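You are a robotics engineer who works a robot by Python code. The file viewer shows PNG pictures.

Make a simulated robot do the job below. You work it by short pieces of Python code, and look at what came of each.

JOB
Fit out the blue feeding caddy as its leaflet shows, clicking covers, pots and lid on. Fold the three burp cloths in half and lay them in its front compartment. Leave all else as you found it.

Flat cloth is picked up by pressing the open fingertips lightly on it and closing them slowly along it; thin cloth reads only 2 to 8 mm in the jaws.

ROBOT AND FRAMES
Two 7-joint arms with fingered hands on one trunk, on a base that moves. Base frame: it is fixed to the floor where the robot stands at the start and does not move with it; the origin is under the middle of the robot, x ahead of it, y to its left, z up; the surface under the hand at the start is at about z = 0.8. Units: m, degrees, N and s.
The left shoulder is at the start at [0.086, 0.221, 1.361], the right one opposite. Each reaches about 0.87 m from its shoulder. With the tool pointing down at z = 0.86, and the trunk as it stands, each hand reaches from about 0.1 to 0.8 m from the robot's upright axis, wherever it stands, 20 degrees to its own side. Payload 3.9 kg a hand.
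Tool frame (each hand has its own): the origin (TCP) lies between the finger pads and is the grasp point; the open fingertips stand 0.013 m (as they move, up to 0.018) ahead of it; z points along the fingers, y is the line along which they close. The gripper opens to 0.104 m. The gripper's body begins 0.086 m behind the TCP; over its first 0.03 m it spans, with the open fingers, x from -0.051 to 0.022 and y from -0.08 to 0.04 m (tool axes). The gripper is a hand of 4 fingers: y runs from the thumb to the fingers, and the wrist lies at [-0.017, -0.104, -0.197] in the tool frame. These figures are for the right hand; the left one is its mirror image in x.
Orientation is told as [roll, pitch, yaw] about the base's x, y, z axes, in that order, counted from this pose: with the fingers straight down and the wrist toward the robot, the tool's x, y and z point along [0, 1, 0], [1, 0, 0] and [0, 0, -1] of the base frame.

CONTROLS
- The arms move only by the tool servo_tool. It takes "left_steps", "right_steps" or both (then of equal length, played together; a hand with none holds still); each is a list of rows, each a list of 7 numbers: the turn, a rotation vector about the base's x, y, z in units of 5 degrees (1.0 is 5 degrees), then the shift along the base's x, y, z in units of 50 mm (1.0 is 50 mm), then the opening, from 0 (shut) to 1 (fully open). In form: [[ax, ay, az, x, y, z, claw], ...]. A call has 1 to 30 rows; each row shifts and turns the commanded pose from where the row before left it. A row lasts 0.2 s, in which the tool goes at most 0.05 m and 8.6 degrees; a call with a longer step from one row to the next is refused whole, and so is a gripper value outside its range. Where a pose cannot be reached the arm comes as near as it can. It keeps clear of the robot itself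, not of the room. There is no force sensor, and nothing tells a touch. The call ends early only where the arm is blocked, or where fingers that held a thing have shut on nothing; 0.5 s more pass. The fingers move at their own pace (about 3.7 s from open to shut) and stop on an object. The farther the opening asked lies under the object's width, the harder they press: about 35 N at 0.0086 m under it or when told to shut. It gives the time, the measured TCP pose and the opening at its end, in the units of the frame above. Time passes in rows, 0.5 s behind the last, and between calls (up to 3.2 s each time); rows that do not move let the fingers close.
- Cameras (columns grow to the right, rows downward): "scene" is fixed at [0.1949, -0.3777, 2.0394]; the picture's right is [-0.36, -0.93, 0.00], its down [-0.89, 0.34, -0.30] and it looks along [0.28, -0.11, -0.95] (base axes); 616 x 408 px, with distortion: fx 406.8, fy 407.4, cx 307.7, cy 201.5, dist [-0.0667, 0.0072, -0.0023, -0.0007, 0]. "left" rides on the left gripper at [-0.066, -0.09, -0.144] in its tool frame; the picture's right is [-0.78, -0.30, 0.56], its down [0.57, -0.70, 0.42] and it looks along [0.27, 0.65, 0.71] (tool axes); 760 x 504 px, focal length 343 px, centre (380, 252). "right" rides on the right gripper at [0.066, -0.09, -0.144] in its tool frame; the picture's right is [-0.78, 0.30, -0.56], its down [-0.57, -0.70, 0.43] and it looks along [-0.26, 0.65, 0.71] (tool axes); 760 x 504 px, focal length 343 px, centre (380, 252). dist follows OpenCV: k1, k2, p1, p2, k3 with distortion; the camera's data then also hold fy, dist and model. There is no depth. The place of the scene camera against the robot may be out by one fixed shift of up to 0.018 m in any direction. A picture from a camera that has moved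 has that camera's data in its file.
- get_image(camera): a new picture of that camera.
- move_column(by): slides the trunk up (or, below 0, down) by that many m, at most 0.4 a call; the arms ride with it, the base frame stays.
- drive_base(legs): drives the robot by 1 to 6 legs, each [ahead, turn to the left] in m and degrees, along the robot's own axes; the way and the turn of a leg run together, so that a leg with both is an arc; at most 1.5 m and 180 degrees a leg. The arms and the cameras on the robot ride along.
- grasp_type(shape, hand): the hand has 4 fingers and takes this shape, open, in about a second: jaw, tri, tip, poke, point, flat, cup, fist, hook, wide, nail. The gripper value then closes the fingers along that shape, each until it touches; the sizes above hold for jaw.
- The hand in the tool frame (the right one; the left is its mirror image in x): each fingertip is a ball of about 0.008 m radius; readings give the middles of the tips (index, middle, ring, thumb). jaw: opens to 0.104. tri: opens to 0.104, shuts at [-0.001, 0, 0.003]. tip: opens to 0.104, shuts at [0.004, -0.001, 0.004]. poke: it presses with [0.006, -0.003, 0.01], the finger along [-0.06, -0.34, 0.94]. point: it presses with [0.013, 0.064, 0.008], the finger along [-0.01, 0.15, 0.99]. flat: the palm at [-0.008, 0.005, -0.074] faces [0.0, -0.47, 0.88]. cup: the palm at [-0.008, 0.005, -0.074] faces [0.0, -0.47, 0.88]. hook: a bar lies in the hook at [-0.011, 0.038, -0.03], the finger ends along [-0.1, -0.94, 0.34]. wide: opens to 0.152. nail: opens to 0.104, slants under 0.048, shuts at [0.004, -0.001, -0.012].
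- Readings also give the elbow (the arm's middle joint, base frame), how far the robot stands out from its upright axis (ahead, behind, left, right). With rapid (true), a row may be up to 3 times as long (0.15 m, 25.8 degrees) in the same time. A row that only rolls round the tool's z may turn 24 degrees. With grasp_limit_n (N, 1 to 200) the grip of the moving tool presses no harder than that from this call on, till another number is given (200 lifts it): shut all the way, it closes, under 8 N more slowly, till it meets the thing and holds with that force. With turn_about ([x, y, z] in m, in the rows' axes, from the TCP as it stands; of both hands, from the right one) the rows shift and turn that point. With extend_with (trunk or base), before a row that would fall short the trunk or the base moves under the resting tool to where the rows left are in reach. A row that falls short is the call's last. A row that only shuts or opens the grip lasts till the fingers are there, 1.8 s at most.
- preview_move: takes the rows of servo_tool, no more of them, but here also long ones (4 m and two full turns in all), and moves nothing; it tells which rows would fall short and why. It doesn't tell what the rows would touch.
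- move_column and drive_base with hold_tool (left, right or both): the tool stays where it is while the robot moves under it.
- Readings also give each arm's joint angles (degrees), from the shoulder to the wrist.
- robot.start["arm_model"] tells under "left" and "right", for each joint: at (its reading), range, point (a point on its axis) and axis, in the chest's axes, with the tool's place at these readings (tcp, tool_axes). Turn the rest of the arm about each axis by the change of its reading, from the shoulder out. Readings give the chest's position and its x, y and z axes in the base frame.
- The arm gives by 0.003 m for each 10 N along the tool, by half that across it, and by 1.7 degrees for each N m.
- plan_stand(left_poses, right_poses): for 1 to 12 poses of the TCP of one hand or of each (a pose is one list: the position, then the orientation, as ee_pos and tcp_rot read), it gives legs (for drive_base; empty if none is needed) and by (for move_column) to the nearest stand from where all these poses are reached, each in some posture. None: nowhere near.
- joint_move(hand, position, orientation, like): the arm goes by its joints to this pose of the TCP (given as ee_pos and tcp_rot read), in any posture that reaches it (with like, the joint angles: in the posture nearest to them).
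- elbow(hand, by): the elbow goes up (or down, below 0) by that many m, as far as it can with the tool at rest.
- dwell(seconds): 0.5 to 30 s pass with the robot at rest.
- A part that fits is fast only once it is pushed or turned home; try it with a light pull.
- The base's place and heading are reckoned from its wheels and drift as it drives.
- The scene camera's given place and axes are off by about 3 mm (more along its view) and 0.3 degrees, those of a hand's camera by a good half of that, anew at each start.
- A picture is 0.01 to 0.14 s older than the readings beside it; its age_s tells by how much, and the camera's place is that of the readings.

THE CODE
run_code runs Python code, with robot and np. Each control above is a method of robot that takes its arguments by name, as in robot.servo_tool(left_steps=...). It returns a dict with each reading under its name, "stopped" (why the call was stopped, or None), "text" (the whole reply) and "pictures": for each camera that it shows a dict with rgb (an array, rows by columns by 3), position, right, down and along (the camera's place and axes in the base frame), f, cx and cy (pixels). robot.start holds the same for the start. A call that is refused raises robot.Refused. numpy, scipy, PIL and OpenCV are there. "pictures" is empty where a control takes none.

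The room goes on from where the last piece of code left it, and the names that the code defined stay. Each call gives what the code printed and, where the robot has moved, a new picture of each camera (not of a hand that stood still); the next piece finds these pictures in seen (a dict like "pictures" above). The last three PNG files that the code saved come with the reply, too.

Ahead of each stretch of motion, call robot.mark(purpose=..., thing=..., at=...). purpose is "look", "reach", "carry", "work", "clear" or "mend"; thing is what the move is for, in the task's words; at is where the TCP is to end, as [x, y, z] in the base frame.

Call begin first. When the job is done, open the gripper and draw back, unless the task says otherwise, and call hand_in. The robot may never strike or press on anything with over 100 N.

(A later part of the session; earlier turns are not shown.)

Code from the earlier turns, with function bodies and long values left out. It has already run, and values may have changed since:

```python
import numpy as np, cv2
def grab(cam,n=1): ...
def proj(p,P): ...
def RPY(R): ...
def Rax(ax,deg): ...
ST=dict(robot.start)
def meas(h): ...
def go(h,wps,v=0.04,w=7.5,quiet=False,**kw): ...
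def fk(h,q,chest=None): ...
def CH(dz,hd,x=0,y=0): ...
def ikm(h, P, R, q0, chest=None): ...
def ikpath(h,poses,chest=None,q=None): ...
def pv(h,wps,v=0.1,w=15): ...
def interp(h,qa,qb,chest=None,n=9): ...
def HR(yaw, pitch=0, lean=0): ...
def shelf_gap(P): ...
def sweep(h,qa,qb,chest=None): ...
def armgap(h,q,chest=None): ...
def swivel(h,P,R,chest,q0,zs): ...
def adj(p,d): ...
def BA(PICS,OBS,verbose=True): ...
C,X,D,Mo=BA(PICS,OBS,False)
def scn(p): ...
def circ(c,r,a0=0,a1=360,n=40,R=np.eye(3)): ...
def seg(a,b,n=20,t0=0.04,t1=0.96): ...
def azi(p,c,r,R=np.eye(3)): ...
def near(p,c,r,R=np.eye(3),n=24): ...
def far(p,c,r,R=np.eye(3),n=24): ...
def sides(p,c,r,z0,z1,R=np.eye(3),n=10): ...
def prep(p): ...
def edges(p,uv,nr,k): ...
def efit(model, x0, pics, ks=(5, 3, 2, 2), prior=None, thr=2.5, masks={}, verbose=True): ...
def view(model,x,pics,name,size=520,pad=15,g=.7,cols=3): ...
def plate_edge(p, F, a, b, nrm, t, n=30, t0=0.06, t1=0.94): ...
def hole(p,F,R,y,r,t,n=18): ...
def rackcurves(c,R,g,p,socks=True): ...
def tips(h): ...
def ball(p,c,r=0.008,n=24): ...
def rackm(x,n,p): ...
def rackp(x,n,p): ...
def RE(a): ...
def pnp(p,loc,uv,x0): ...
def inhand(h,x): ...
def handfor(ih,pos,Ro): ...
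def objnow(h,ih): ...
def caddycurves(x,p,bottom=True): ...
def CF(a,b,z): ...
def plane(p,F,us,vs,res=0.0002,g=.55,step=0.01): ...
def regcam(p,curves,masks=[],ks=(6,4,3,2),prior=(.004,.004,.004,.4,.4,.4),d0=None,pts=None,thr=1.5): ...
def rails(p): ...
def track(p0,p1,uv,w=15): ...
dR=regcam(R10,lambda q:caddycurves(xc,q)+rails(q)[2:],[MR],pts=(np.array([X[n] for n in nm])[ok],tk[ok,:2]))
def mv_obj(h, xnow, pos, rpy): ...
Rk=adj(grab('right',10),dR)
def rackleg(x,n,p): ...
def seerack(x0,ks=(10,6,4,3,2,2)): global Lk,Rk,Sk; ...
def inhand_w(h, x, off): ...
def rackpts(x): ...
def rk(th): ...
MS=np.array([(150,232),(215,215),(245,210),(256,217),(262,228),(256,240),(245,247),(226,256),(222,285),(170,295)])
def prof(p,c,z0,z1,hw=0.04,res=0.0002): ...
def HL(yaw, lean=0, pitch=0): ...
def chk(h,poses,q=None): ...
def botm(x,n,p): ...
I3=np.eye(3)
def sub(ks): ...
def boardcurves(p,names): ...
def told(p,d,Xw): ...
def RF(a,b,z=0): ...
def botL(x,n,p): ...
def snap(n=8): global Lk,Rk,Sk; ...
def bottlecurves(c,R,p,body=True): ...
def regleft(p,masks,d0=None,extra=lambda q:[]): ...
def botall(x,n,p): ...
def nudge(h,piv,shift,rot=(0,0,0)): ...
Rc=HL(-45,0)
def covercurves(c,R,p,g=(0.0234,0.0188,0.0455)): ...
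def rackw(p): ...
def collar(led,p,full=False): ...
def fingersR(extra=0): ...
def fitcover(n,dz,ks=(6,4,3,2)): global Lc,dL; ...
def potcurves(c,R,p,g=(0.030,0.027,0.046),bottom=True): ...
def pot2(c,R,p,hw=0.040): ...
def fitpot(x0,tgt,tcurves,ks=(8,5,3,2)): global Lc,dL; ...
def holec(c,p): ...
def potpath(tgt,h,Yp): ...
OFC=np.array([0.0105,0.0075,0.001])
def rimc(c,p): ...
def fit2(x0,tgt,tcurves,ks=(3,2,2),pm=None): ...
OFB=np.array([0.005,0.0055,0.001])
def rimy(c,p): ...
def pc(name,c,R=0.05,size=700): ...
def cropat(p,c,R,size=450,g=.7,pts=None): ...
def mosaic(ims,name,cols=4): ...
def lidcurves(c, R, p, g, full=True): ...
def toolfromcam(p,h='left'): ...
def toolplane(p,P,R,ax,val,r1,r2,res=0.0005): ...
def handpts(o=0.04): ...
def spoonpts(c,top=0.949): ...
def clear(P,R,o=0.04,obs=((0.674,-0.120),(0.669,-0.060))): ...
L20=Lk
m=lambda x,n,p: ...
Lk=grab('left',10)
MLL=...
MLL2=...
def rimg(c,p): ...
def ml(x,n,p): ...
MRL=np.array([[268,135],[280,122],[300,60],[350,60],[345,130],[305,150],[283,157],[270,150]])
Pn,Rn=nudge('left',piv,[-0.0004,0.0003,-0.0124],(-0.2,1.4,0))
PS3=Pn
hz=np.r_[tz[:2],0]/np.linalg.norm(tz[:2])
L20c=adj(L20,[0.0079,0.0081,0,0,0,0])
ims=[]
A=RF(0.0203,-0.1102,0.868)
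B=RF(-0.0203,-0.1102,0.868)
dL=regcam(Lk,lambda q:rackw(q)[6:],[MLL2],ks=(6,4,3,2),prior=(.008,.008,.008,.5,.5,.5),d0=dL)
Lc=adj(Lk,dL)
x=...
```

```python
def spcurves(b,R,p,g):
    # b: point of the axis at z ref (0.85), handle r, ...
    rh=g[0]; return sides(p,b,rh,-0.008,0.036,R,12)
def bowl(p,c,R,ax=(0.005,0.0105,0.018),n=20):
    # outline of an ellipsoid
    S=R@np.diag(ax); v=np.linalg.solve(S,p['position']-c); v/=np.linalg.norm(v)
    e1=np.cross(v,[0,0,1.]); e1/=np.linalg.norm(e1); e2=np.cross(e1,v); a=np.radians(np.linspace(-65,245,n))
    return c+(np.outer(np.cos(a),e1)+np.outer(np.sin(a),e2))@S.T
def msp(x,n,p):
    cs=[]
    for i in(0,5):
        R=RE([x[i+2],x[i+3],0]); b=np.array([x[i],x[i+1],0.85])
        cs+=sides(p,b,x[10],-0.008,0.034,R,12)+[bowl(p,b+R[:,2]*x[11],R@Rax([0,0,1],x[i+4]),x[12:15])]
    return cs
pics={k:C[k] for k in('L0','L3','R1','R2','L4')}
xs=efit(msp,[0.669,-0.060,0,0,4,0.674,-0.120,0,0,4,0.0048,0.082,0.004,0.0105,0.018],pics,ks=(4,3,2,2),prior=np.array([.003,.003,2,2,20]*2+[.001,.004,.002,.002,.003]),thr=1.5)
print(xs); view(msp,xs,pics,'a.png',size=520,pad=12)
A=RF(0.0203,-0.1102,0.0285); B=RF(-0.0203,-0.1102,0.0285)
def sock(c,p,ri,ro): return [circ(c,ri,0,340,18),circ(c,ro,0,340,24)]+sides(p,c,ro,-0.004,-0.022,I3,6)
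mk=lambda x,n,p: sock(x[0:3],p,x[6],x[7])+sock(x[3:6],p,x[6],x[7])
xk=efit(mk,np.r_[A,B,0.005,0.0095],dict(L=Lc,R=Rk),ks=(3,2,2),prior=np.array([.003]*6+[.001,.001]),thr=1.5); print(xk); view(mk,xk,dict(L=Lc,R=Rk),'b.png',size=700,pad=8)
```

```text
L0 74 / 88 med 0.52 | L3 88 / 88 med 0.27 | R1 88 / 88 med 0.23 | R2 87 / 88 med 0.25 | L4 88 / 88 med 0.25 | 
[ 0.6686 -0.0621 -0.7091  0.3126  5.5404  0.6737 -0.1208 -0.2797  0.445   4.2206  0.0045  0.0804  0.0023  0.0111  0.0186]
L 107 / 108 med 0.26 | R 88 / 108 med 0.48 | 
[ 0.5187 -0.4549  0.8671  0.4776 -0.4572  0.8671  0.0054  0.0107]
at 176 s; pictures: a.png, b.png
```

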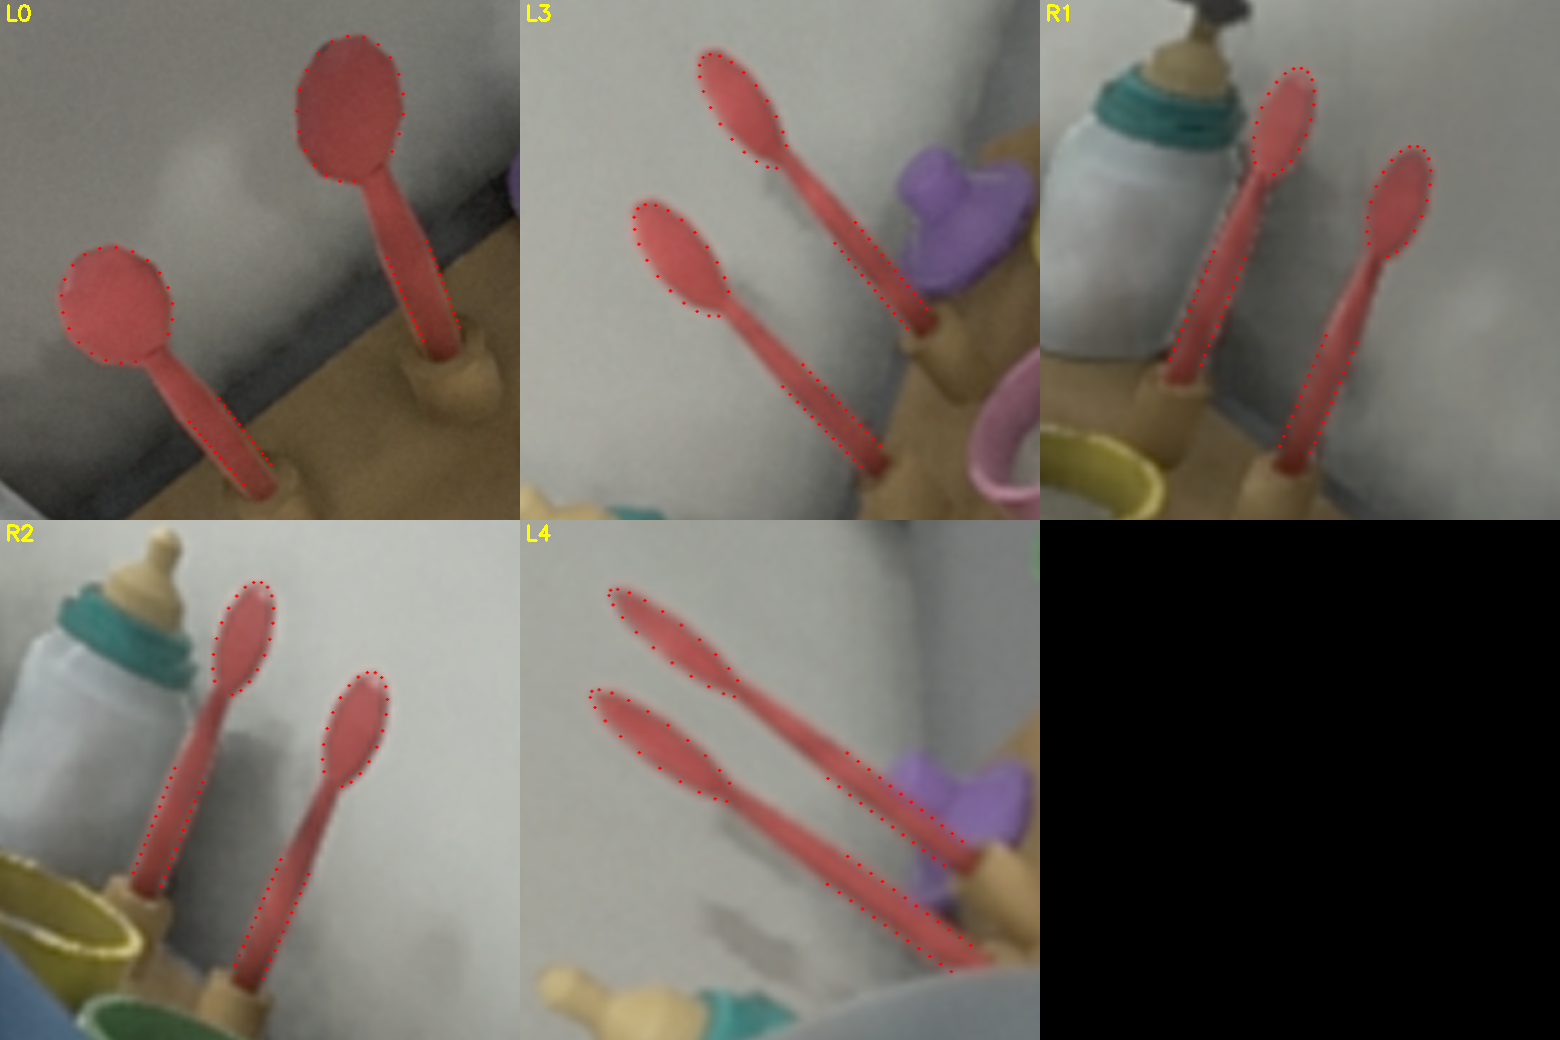

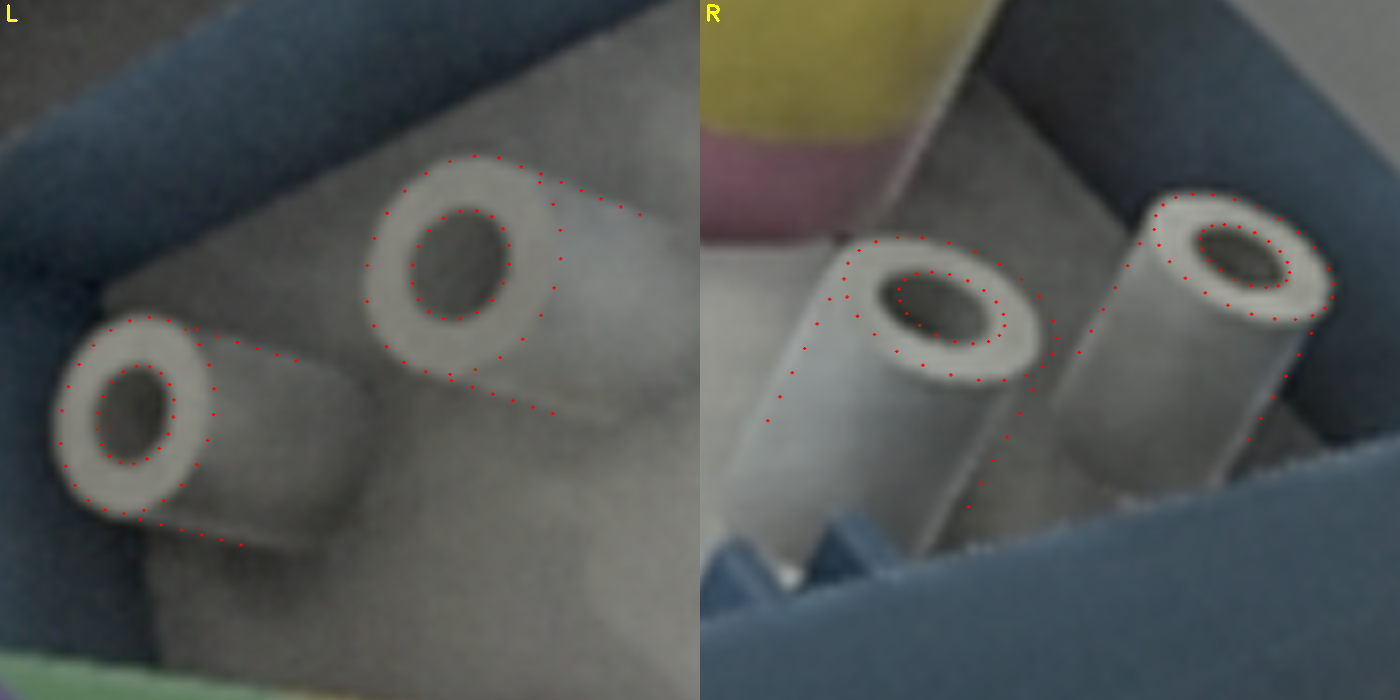

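```python
SP1=np.array([0.6688,-0.0617,0.889]); SP2=np.array([0.6740,-0.1206,0.889]); SA=xk[0:3].copy(); SB=xk[3:6].copy()
def tiltw(yaw,t): # hand with heading yaw, wrist tipped away from the wall by t
    return Rax([-0.082,0.9967,0],-t)@HL(yaw)
for yw,t in((-10,9),(-20,10),(-30,10),(-30,13),(-38,12)):
    R=tiltw(yw,t); P=SP1-R@[0.001,0,0.003]
    print(yw,t,RPY(R).round(1),clear(P,R,0.028,obs=(SP2,SP1)))
    R2=Rax([0,0,1],-10)@R
    chk('left',[(P-OFB+[0,0,0.075],R),(P-OFB,R),(SB-OFC+[0,0,0.095],R2),(SB-OFC+[0,0,0.055],R2)])
```

```text
-10 9 [  2.3  -8.7 -10.2] ['wall 0.0098(4)', 'spoon 0.0277(1)', 'spoon 0.0088(9)']
   [ 0.663 -0.068  0.966] err 0.000 m33 [ 31.  32. -35. 103.   7. -82.  55.] elb [0.35 0.24 1.03] shelf 0.032 wall 0.021
   [ 0.663 -0.068  0.891] err 0.000 m43 [ 27.  31. -39.  97.   1. -72.  59.] elb [0.33 0.24 1.02] shelf 0.107 wall 0.021
   [ 0.467 -0.465  0.961] err 0.002 m0 [ 73. -23. -62.  38.  11. -75.  78.] elb [ 0.28 -0.07  1.14] shelf 0.172 wall 0.247
   [ 0.467 -0.465  0.921] err 0.001 m0 [ 75. -23. -76.  33.  22. -69.  85.] elb [ 0.28 -0.07  1.14] shelf 0.19 wall 0.247
-20 10 [  4.2  -9.1 -20.3] ['wall 0.0111(4)', 'spoon 0.0200(1)', 'spoon 0.0088(9)']
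   [ 0.663 -0.068  0.966] err 0.000 m39 [ 30.  36. -35. 105.  12. -76.  47.] elb [0.35 0.26 1.04] shelf 0.033 wall 0.020
   [ 0.663 -0.068  0.891] err 0.000 m46 [ 26.  34. -39.  98.   6. -66.  50.] elb [0.33 0.26 1.02] shelf 0.108 wall 0.020
   [ 0.467 -0.465  0.961] err 0.001 m2 [ 66. -21. -57.  44.   3. -72.  67.] elb [ 0.29 -0.05  1.12] shelf 0.164 wall 0.244
   [ 0.467 -0.465  0.921] err 0.000 m0 [ 65. -23. -60.  38.   3. -66.  69.] elb [ 0.28 -0.06  1.11] shelf 0.183 wall 0.244
-30 10 [  5.7  -8.2 -30.4] ['wall 0.0116(6)', 'spoon 0.0128(1)', 'spoon 0.0089(9)']
   [ 0.663 -0.068  0.966] err 0.000 m37 [ 30.  40. -35. 107.  20. -71.  38.] elb [0.36 0.27 1.05] shelf 0.032 wall 0.016
   [ 0.663 -0.068  0.891] err 0.000 m44 [ 26.  37. -39. 100.  13. -61.  40.] elb [0.34 0.27 1.03] shelf 0.107 wall 0.016
   [ 0.467 -0.465  0.961] err 0.001 m6 [ 65. -17. -57.  50.   7. -68.  57.] elb [ 0.3  -0.04  1.11] shelf 0.151 wall 0.241
   [ 0.467 -0.465  0.921] err 0.000 m4 [ 63. -19. -60.  45.   6. -63.  59.] elb [ 0.29 -0.04  1.11] shelf 0.17 wall 0.241
-30 13 [  7.5 -10.7 -30.7] ['wall 0.0149(4)', 'spoon 0.0113(1)', 'spoon 0.0086(9)']
   [ 0.663 -0.068  0.966] err 0.000 m37 [ 29.  40. -36. 107.  16. -69.  39.] elb [0.35 0.28 1.05] shelf 0.037 wall 0.020
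   [ 0.663 -0.068  0.891] err 0.000 m44 [ 25.  37. -40. 100.   9. -60.  41.] elb [0.33 0.27 1.03] shelf 0.112 wall 0.020
   [ 0.467 -0.465  0.961] err 0.001 m6 [ 63. -17. -58.  51.   3. -68.  58.] elb [ 0.3  -0.04  1.11] shelf 0.162 wall 0.246
   [ 0.467 -0.465  0.921] err 0.000 m4 [ 61. -19. -61.  45.   1. -63.  61.] elb [ 0.29 -0.04  1.1 ] shelf 0.181 wall 0.246
-38 12 [  8.2  -8.8 -38.6] ['wall 0.0134(6)', 'spoon 0.0064(1)', 'spoon 0.0088(9)']
   [ 0.663 -0.068  0.966] err 0.000 m36 [ 31.  43. -36. 108.  24. -66.  31.] elb [0.36 0.29 1.06] shelf 0.034 wall 0.017
   [ 0.663 -0.068  0.891] err 0.000 m44 [ 26.  40. -40. 100.  17. -57.  33.] elb [0.34 0.28 1.04] shelf 0.109 wall 0.017
   [ 0.467 -0.465  0.961] err 0.001 m9 [ 64. -14. -59.  54.   9. -65.  49.] elb [ 0.31 -0.03  1.11] shelf 0.146 wall 0.244
   [ 0.467 -0.465  0.921] err 0.000 m7 [ 61. -16. -62.  49.   7. -60.  52.] elb [ 0.3  -0.03  1.1 ] shelf 0.166 wall 0.244
at 176 s; pictures: none, as the robot has not moved
```

```python
Rs=tiltw(-31,10); OFS=np.array([0.0075,0.007,0.0005])
GS=SP1-Rs@[0.001,0,0.003]-OFS
hov=GS+[0,0,0.077]
wp=[(PS3+[0,0,0.024],Rn,0.35,1),([0.55,-0.27,0.985],tiltw(-50,16),0.3),([0.63,-0.11,0.975],Rs,0.3),(hov,Rs,0.3)]
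chk('left',wp); pv('left',wp)
```

```text
[ 0.479 -0.397  0.983] err 0.000 m25 [ 67.   2. -67.  76.  22. -75.  33.] elb [0.37 0.02 1.12] shelf 0.123 wall 0.243
   [ 0.55  -0.27   0.985] err 0.000 m41 [ 49.  23. -57. 100.  15. -74.  41.] elb [0.39 0.15 1.07] shelf 0.058 wall 0.151
   [ 0.63  -0.11   0.975] err 0.000 m35 [ 35.  39. -42. 109.  18. -75.  44.] elb [0.37 0.26 1.06] shelf 0.022 wall 0.052
   [ 0.66  -0.07   0.968] err 0.000 m36 [ 32.  43. -38. 108.  22. -69.  40.] elb [0.36 0.28 1.07] shelf 0.029 wall 0.018
every row is in reach
left fingertips at the last pose, as now bent (base frame): [[0.666, -0.081, 0.966], [0.678, -0.066, 0.969], [0.661, -0.041, 1.028], [0.651, -0.062, 0.965]]
at 176 s; pictures: scene
```

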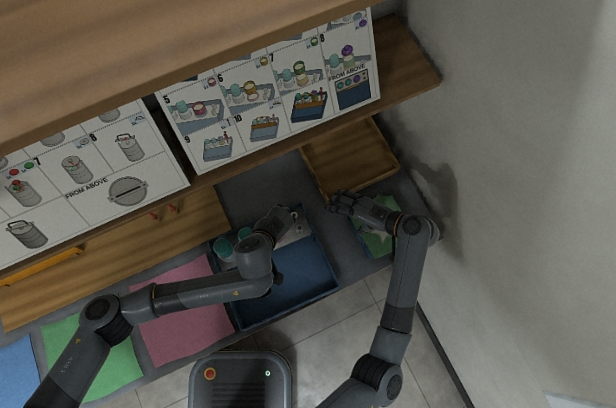

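```python
robot.mark(purpose='clear',thing='purple lid',at=list(map(float,PS3+[0,0,0.024])))
go('left',[(None,None,0.33,1),(PS3+[0,0,0.024],Rn,0.33,1)],quiet=True)
robot.mark(purpose='reach',thing='spoon',at=list(map(float,GS)))
r=go('left',wp[1:])
snap(); 
mosaic([cropat(Rk,[0.4935,-0.386,0.91],0.08,700),cropat(Lk,SP1-OFS,0.07,700)],'a.png',2)
```

```text
left pos [ 0.6613 -0.0689  0.9685] rot [6.0, -8.2, -31.3] open 0.0315 err [1.  0.7 0.1] angerr [ 0.1 -0.1  0.1] 
   q [34.3, 46.7, -41.4, 108.0, 23.5, -67.9, 43.6] elb [0.3709, 0.291, 1.0801]
  stopped None t 180.5 chest [0.0001, -0.0004, 1.2339] base [0.0018, 0.0015, -20.1]
at 180 s; pictures: scene, left, a.png
```

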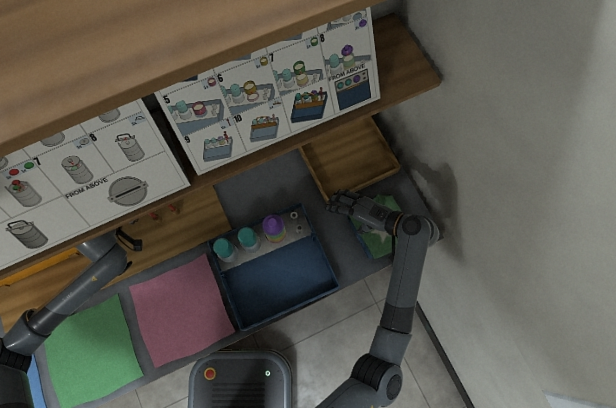

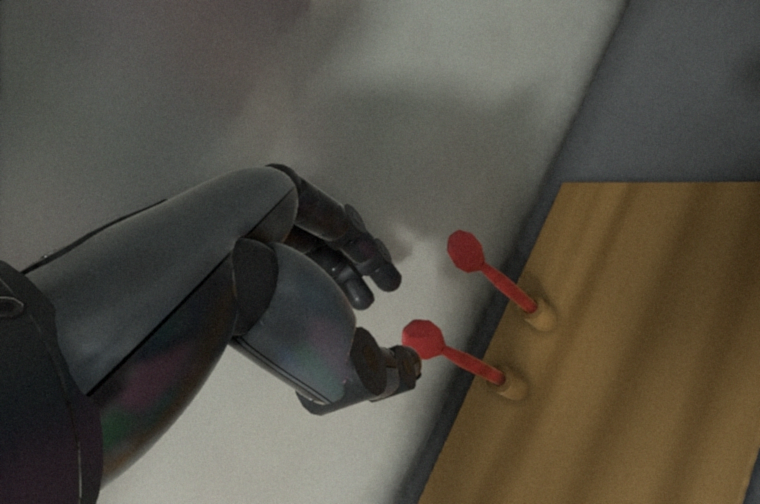

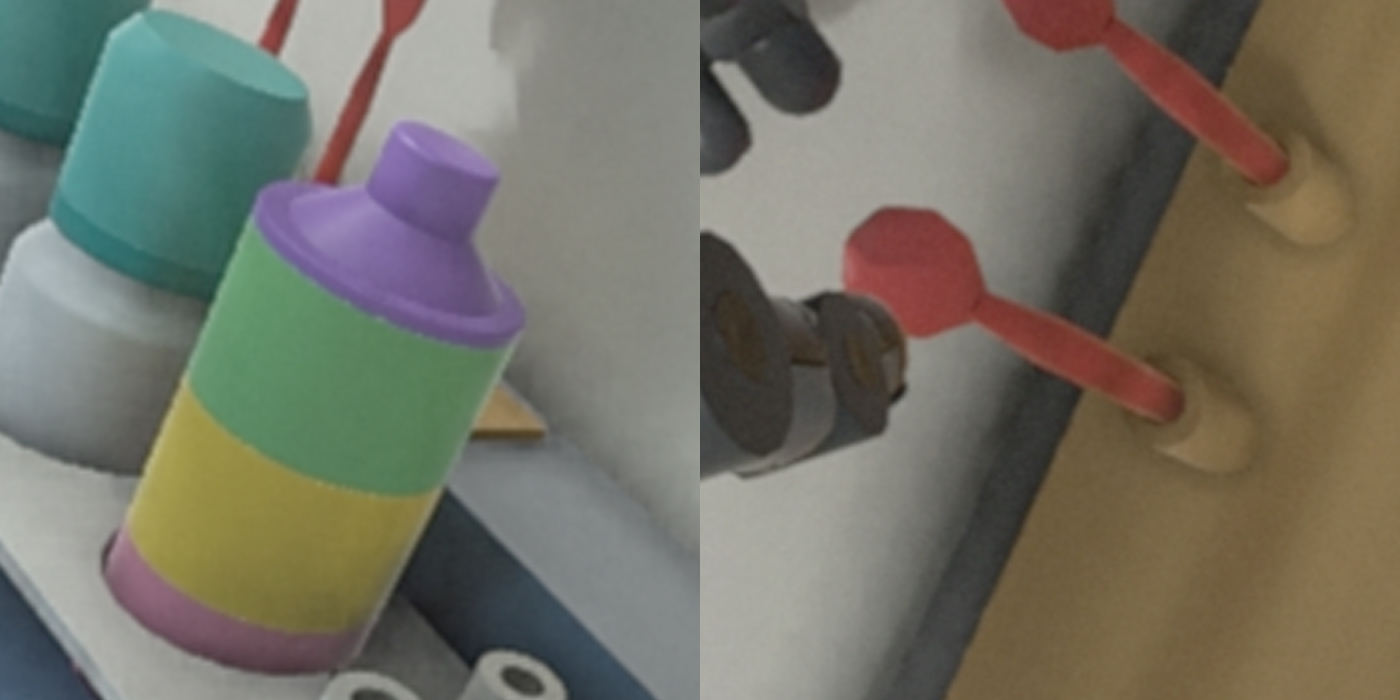

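```python
Lk=grab('left',10); L23=Lk
MT=np.array([[330,330],[372,326],[385,347],[412,343],[424,358],[422,385],[330,420]])
d23=regcam(Lk,lambda q:msp(xs,'L',q),[MT],ks=(8,5,3,2),prior=(.005,.005,.003,.3,.3,.3),d0=np.r_[OFS,0,0,0])
view(msp,xs,dict(L=adj(Lk,d23)),'a.png',size=700,pad=20)
t1=told(Lk,d23,SP1); print(t1,SP1-t1, SP2-told(Lk,d23,SP2)); print(ST['left_fingertips'])
```

```text
reg [ 5.   9.1 -2.9] [-0.37 -0.36  0.16] n 82
[ 0.6626 -0.0699  0.8911] [ 0.0062  0.0082 -0.0021] [ 0.0064  0.0083 -0.0017]
[[-0.0093, 0.0231, 0.004], [0.0112, 0.0235, 0.0033], [0.0301, -0.0062, -0.0542], [0.0002, -0.0253, 0.0038]]
at 180 s; pictures: a.png
```

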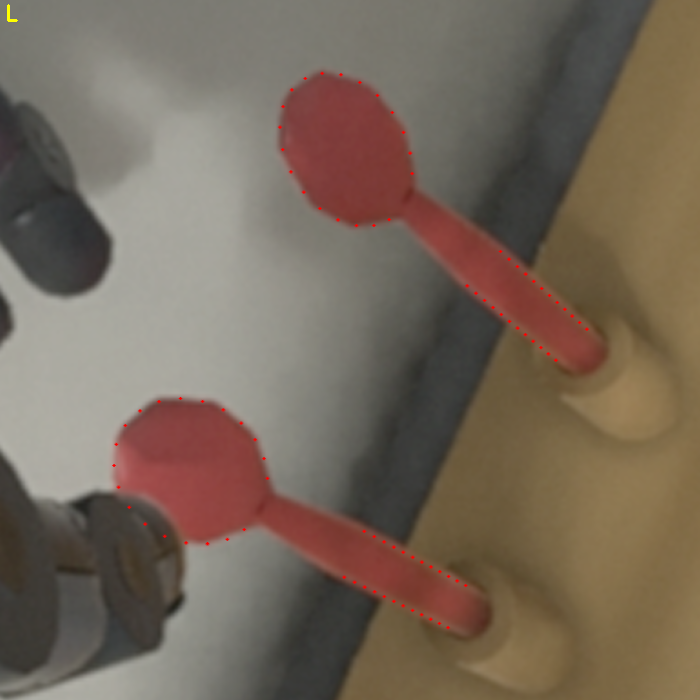

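```python
GS=t1-[0,0,0.002]-Rs@[0.001,0.0005,0.003]-[0.0015,0.0005,0]; print(GS)
r=go('left',[(GS+[0,0,0.045],Rs,0.3,1),(GS+[0,0,0.012],Rs,0.27,1),(GS,Rs,0.24,1),(None,None,0.24,1),(None,None,0.0,1),(None,None,0.0,1)],grasp_limit_n=10)
print(ST['left_fingertips'])
snap(); T=tips('left')
mosaic([cropat(Lk,T[[0,1,3]].mean(0),0.07,700,.6,T),cropat(Rk,T[[0,1,3]].mean(0)+[0,0.0,0.03],0.1,700,.6,T+OFS)],'b.png',2)
```

```text
[ 0.6596 -0.0711  0.8919]
left pos [ 0.6612 -0.0708  0.8922] rot [6.0, -8.3, -31.3] open 0.0004 err [1.6 0.3 0.3] angerr [ 0.  -0.2  0.1] 
   q [29.7, 42.6, -45.3, 100.5, 15.6, -59.3, 45.4] elb [0.3531, 0.284, 1.0539]
  stopped None t 183.3 chest [0.0002, -0.0003, 1.2339] base [0.0018, 0.0015, -20.1]
[[-0.0066, 0.0011, 0.0025], [0.0099, 0.0082, 0.0038], [0.0301, -0.0069, -0.0593], [-0.0009, -0.0093, 0.0022]]
at 183 s; pictures: scene, left, b.png
```

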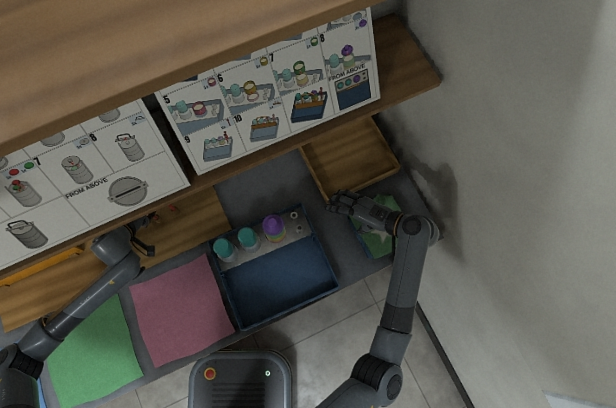

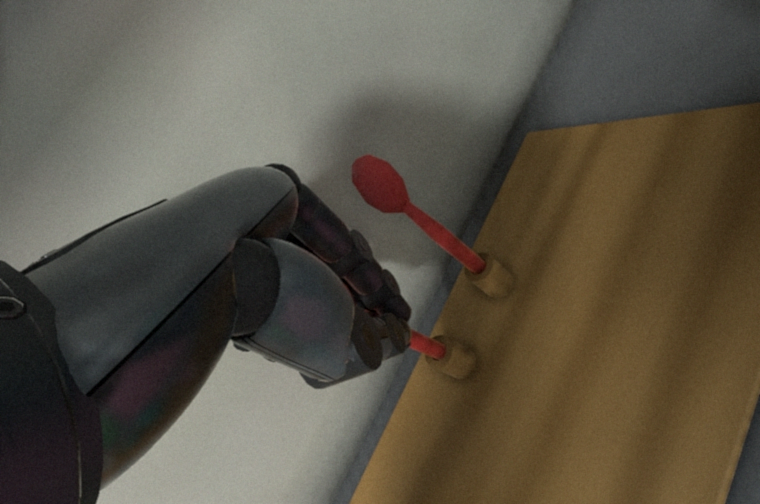

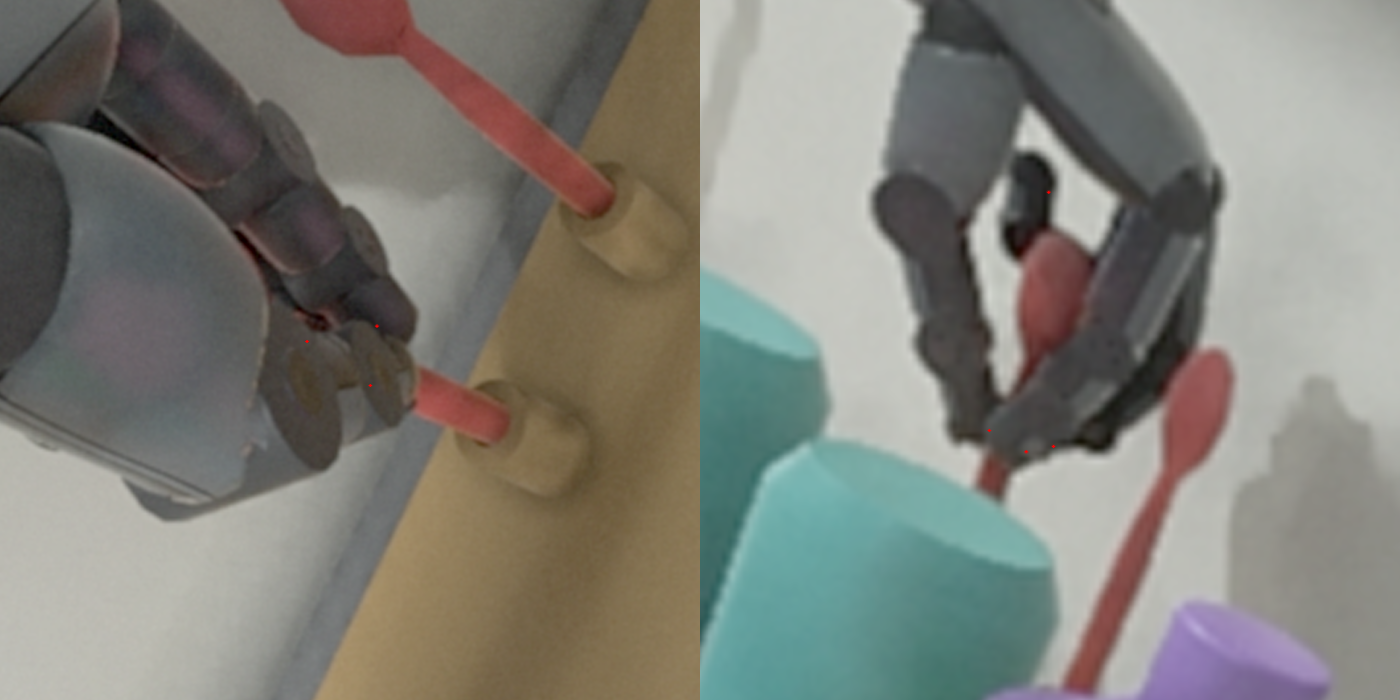

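```python
robot.mark(purpose='carry',thing='spoon',at=[0.467,-0.465,0.925])
r=go('left',[(GS+[0,0,0.008],Rs,0,1),(GS+[0,0,0.022],Rs,0,1),(GS+[0,0,0.042],Rs,0,1)])
print(ST['left_fingertips'])
snap(); T=tips('left')
mosaic([cropat(Lk,T[[0,1,3]].mean(0)-[0,0,0.03],0.07,700,.6),cropat(Rk,T[[0,1,3]].mean(0)+[0,0.0,0.0],0.1,700,.6)],'b.png',2)
```

```text
left pos [ 0.661 -0.071  0.935] rot [6.1, -8.3, -31.3] open 0.0 err [1.4 0.1 1.1] angerr [ 0.1 -0.3  0.1] 
   q [32.4, 45.2, -43.6, 105.1, 20.0, -64.1, 44.7] elb [0.364, 0.2889, 1.069]
  stopped None t 184.3 chest [-0.0, -0.0003, 1.2337] base [0.0018, 0.0015, -20.1]
[[-0.0066, 0.0011, 0.0025], [0.0099, 0.0082, 0.0038], [0.0307, -0.0049, -0.0641], [-0.0009, -0.0093, 0.0022]]
at 184 s; pictures: scene, left, b.png
```

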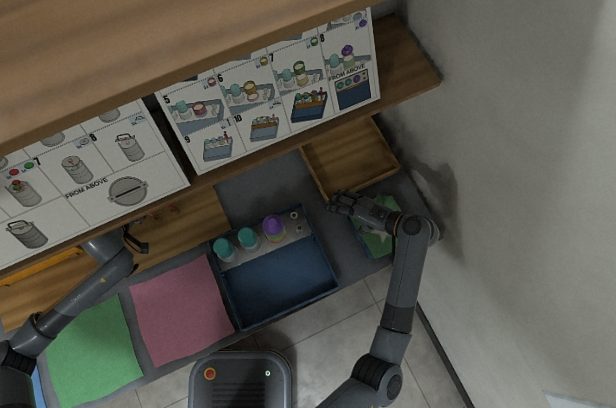

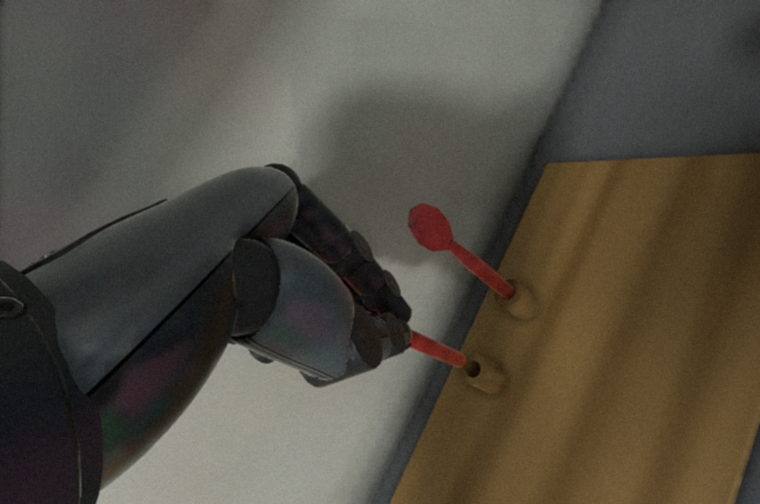

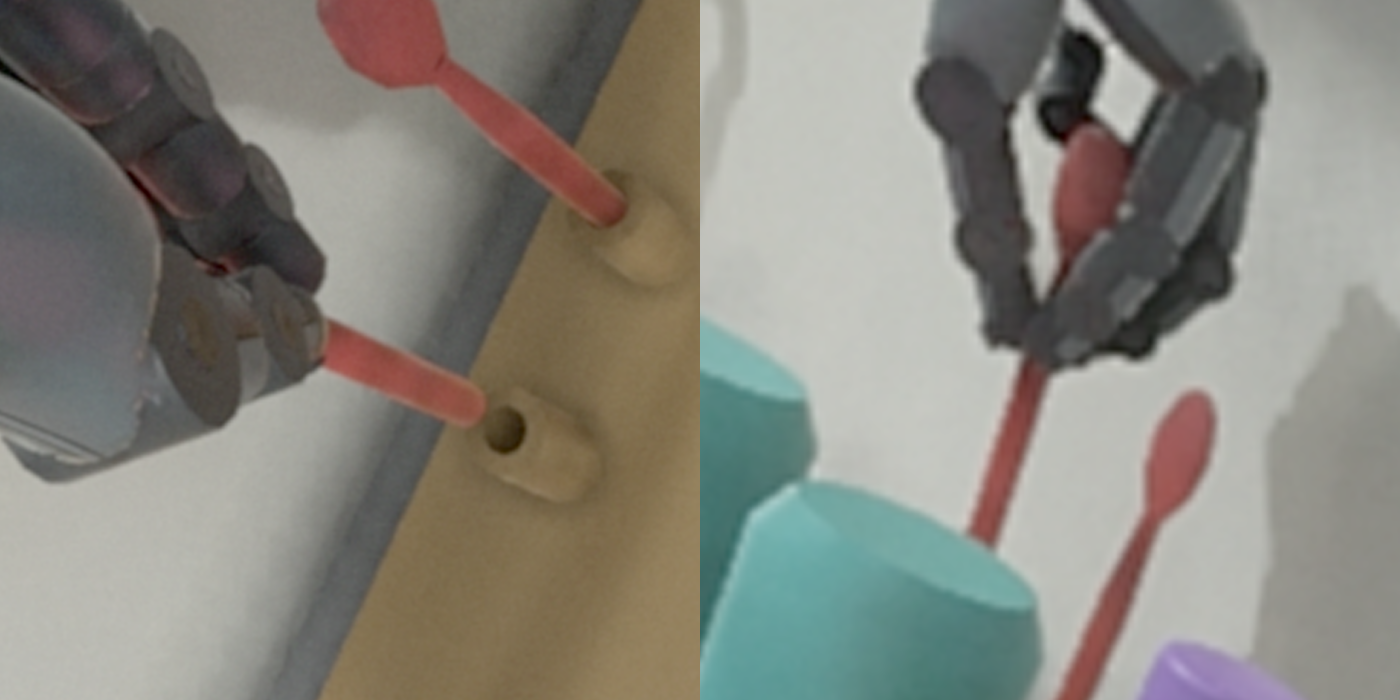

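```python
Rb=Rax([0,0,1],-11)@Rs
Pnow,Rnow=meas('left'); 
TIP=Rs.T@(t1-[0,0,0.080]-(GS+[0.0016,0.0003,0.0003]))   # spoon's lower end in the tool frame
print(TIP, tips('right'))
OFC=np.array([0.0105,0.007,0.0])
HB=SB-OFC+[0,0,0.011]-Rb@TIP-[0.001,0,0]
wp=[([0.60,-0.12,0.96],Rs,0),([0.565,-0.29,0.972],Rax([0,0,1],-6)@Rs,0),([0.545,-0.43,0.975],Rb,0),([0.51,-0.465,0.972],Rb,0),(HB+[0,0,0.006],Rb,0),(HB,Rb,0,1)]
chk('left',wp); pv('left',wp+[(HB-[0,0,0.04],Rb,0)])
H,rr=handpts(0.004)
for w in wp: 
    W=np.array(w[0])+OFC+H@w[1].T; print((np.linalg.norm(W[:,None]-tips('right')[None],axis=2)-rr[:,None]).min())
```

```text
[-0.0068 -0.0107  0.0801] [[ 0.4748 -0.5427  0.9767]
 [ 0.4892 -0.5607  0.9727]
 [ 0.5022 -0.5814  0.9732]
 [ 0.3925 -0.6104  0.9203]]
   [ 0.6  -0.12  0.96] err 0.000 m31 [ 34.  40. -47. 113.  15. -75.  50.] elb [0.37 0.26 1.06] shelf 0.042 wall 0.083
   [ 0.565 -0.29   0.972] err 0.000 m39 [ 51.  17. -56.  90.  14. -76.  53.] elb [0.39 0.12 1.07] shelf 0.054 wall 0.130
   [ 0.545 -0.43   0.975] err 0.000 m18 [ 69.  -5. -60.  55.  19. -64.  52.] elb [ 0.35 -0.01  1.13] shelf 0.071 wall 0.160
   [ 0.51  -0.465  0.972] err 0.000 m10 [ 73. -13. -62.  46.  20. -62.  55.] elb [ 0.33 -0.04  1.14] shelf 0.105 wall 0.198
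   [ 0.465 -0.465  0.965] err 0.000 m10 [ 69. -13. -64.  54.  15. -68.  59.] elb [ 0.32 -0.03  1.13] shelf 0.149 wall 0.244
   [ 0.465 -0.465  0.959] err 0.000 m10 [ 68. -13. -65.  53.  15. -67.  60.] elb [ 0.32 -0.03  1.12] shelf 0.151 wall 0.244
every row is in reach
left fingertips at the last pose, as now bent (base frame): [[0.462, -0.471, 0.916], [0.48, -0.462, 0.918], [0.471, -0.438, 0.985], [0.459, -0.46, 0.916]]
0.4057947370902506
0.2485685565765977
0.12186144168807898
0.07354691973455736
0.049172368627946925
0.04726881330770441
at 184 s; pictures: scene
```

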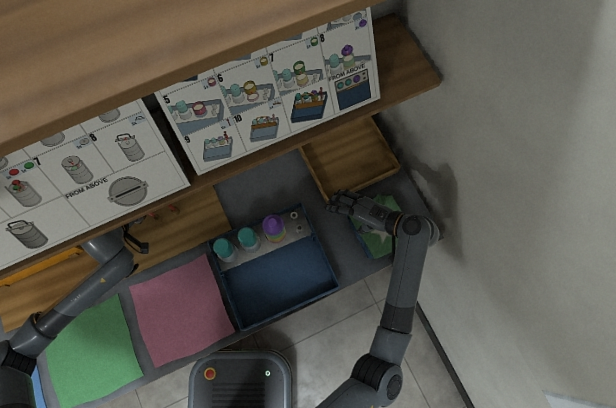

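```python
wp[0]=([0.605,-0.10,0.958],Rs,0)
r=go('left',wp,v=0.04)
print(ST['left_fingertips'])
snap(); 
mosaic([cropat(Lk,SB-OFC+[0,0,0.02],0.05,750,.7),cropat(Rk,SB+[0,0.0,0.04],0.08,750,.7)],'b.png',2)
```

```text
left pos [ 0.4662 -0.4654  0.9596] rot [6.0, -8.1, -42.4] open 0.0 err [ 1.5 -0.6  0.4] angerr [ 0.1 -0.1  0. ] 
   q [80.7, -6.1, -82.1, 57.5, 33.7, -63.3, 71.8] elb [0.3531, -0.0302, 1.1729]
  stopped None t 188.0 chest [0.0004, -0.0004, 1.2332] base [0.0018, 0.0015, -20.1]
[[-0.0066, 0.0011, 0.0025], [0.0113, 0.0065, 0.0034], [0.0306, -0.0044, -0.0641], [-0.0002, -0.0092, 0.0031]]
at 188 s; pictures: scene, left, b.png
```

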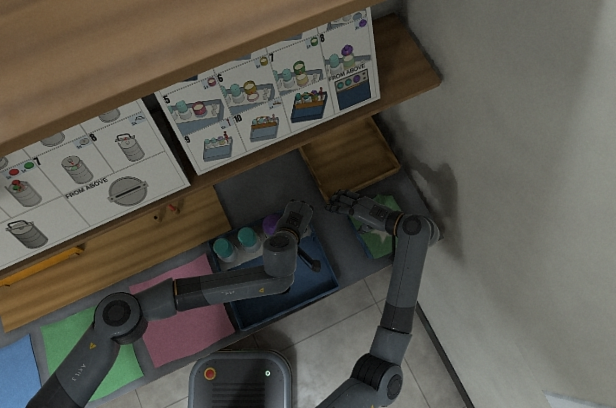

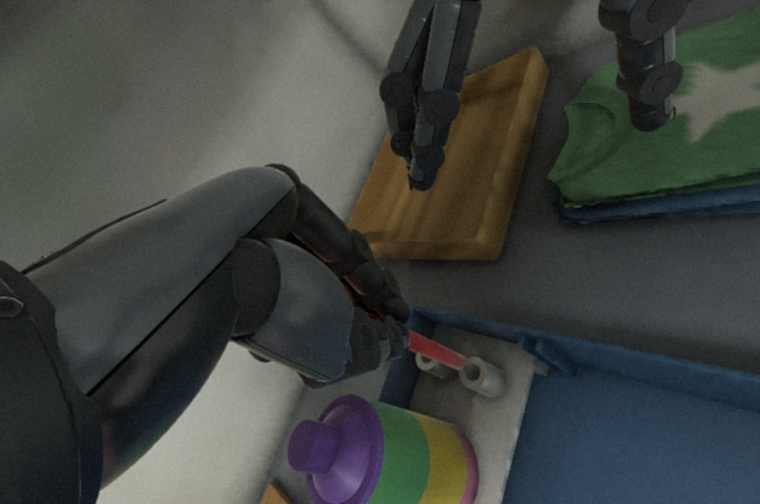

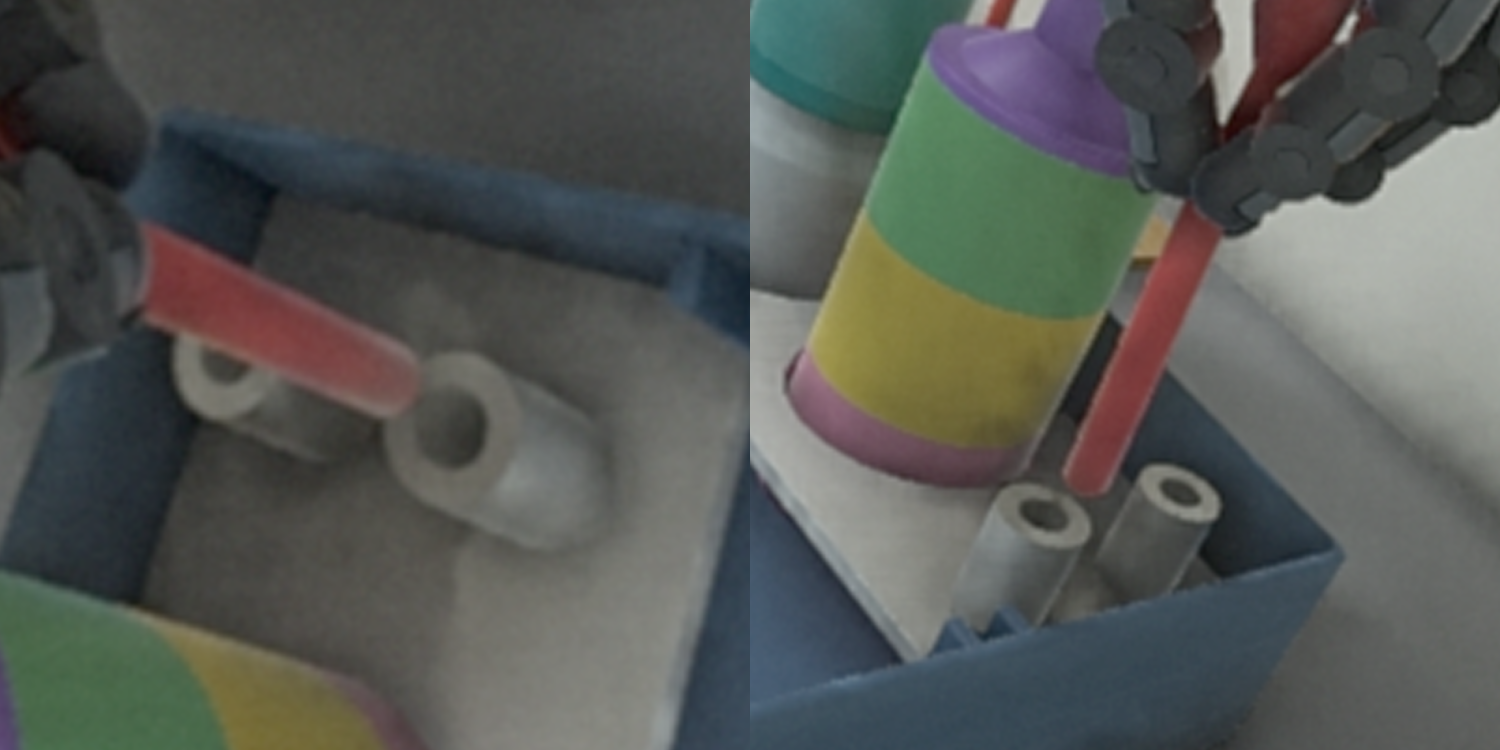

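```python
def fitspoon(S,tip0,tilt0=(0,0),dl0=(.011,.006,0,0,0,0),L=0.055,both=True,mL=None,mR=None):
    global Lc,Rc,dLs,dRs
    Lk_=grab('left',12); Rk_=adj(grab('right',10),dR)
    def hull(p):
        return cv2.convexHull(proj(p,np.vstack([ball(p,np.array(tip0)+[0,0,z],0.0075,10) for z in(0.003,0.08)])).astype(np.float32))[:,0]
    sk=lambda q:sock(S,q,0.0056,0.0107)
    dLs=regcam(Lk_,sk,[hull(adj(Lk_,dl0))]+(mL or []),ks=(6,4,3,2),prior=(.004,.004,.0007,.01,.01,.01),d0=None,thr=1.0) if False else None
    La=adj(Lk_,dl0); d=regcam(La,sk,[hull(La)]+(mL or []),ks=(6,4,3,2,2),prior=(.004,.004,.0005,.01,.01,.01),thr=1.0); Lc=adj(La,d); dLs=np.array(dl0)+d
    d=regcam(Rk_,sk,[hull(Rk_)]+(mR or []),ks=(4,3,2,2),prior=(.002,.002,.001,.01,.01,.01),thr=1.0); Rc=adj(Rk_,d)
    def m(x,n,p):
        R=RE([x[3],x[4],0]); return sides(p,x[:3],x[5],0.003,L if n=='R' else L*0.8,R,16)+[near(p,x[:3],x[5]*0.85,R,8)[1:-1]]
    # colour edges: redness picture
    def red(p):
        q={k:v for k,v in p.items() if k in('rgb','position','right','down','along','f','cx','cy')}; a=p['rgb'].astype(float); return q
    x=efit(m,np.r_[tip0,tilt0,0.0047],dict(L=Lc,R=Rc),ks=(6,4,3,2,2),prior=np.array([.005,.005,.003,4,4,.0004]),thr=1.5,masks=dict(L=[MS]))
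    print('tip rel',((x[:3]-S)*1000).round(1),'tilt',x[3:5].round(2),'r',x[5].round(4))
    view(lambda x,n,p:m(x,n,p)+sock(S,p,0.0056,0.0107),x,dict(L=Lc,R=Rc),'a.png',size=800,pad=6); return x
MS=np.array([[300,250],[380,250],[414,310],[412,350],[380,375],[300,390]])
xsp=fitspoon(SB,SB+[0.003,-0.002,0.010],dl0=(.0115,.006,-0.001,-.7,.3,.85))
```

```text
reg [ 1.2 -0.1  0.2] [ 0. -0. -0.] n 43
reg [ 1.3 -0.6  0.2] [ 0. -0. -0.] n 50
L 37 / 38 med 0.02 | R 37 / 38 med 0.30 | 
tip rel [ 4.2 -2.2 10.8] tilt [-2.37 -3.11] r 0.0052
at 188 s; pictures: a.png
```

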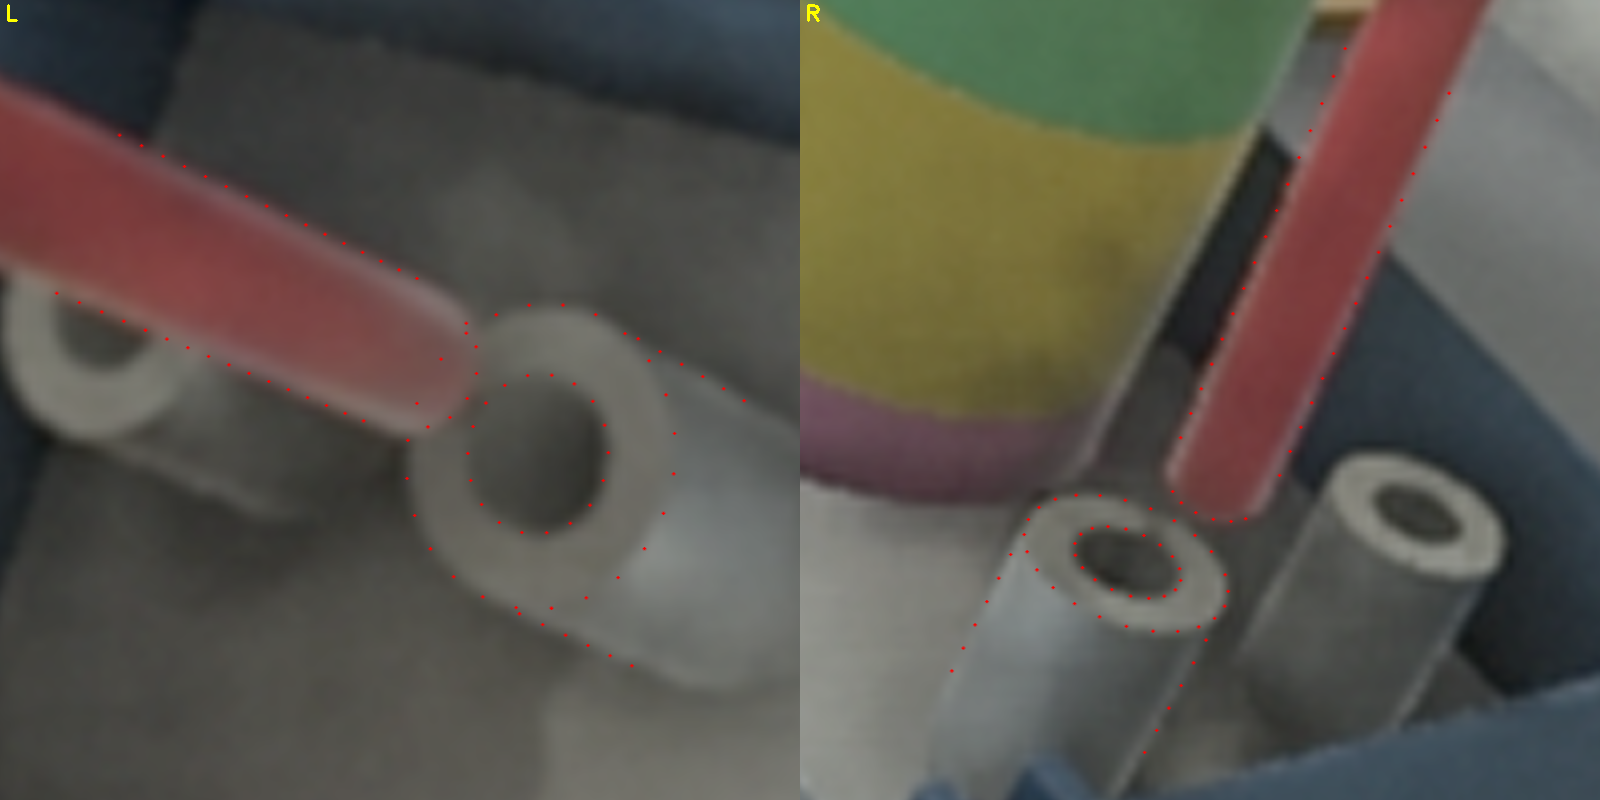

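```python
OFK=np.array([0.0105,0.0065,0])
Pn,Rn=nudge('left',xsp[:3]-OFK,SB+[0,0,0.003]-xsp[:3],(-xsp[3],-xsp[4],0))
r=go('left',[(Pn,Rn,0,2)])
xsp=fitspoon(SB,SB+[0,0,0.003],dl0=dLs)
```

```text
left pos [ 0.4662 -0.4661  0.9523] rot [5.5, -4.4, -42.3] open 0.0 err [ 1.4 -0.1  0.7] angerr [-0.1 -0.1  0.1] 
   q [83.5, -7.9, -84.2, 53.1, 41.9, -61.3, 69.5] elb [0.346, -0.0401, 1.184]
  stopped None t 188.9 chest [-0.0003, -0.0004, 1.2348] base [0.0018, 0.0015, -20.1]
reg [-0.6  0.3  0.1] [ 0. -0.  0.] n 27
reg [ 1.5 -0.4  0.2] [ 0. -0. -0.] n 33
L 32 / 38 med 0.22 | R 36 / 38 med 0.03 | 
tip rel [ 0.9 -0.1 -1.1] tilt [-0.   -1.12] r 0.0054
at 189 s; pictures: scene, left, a.png
```

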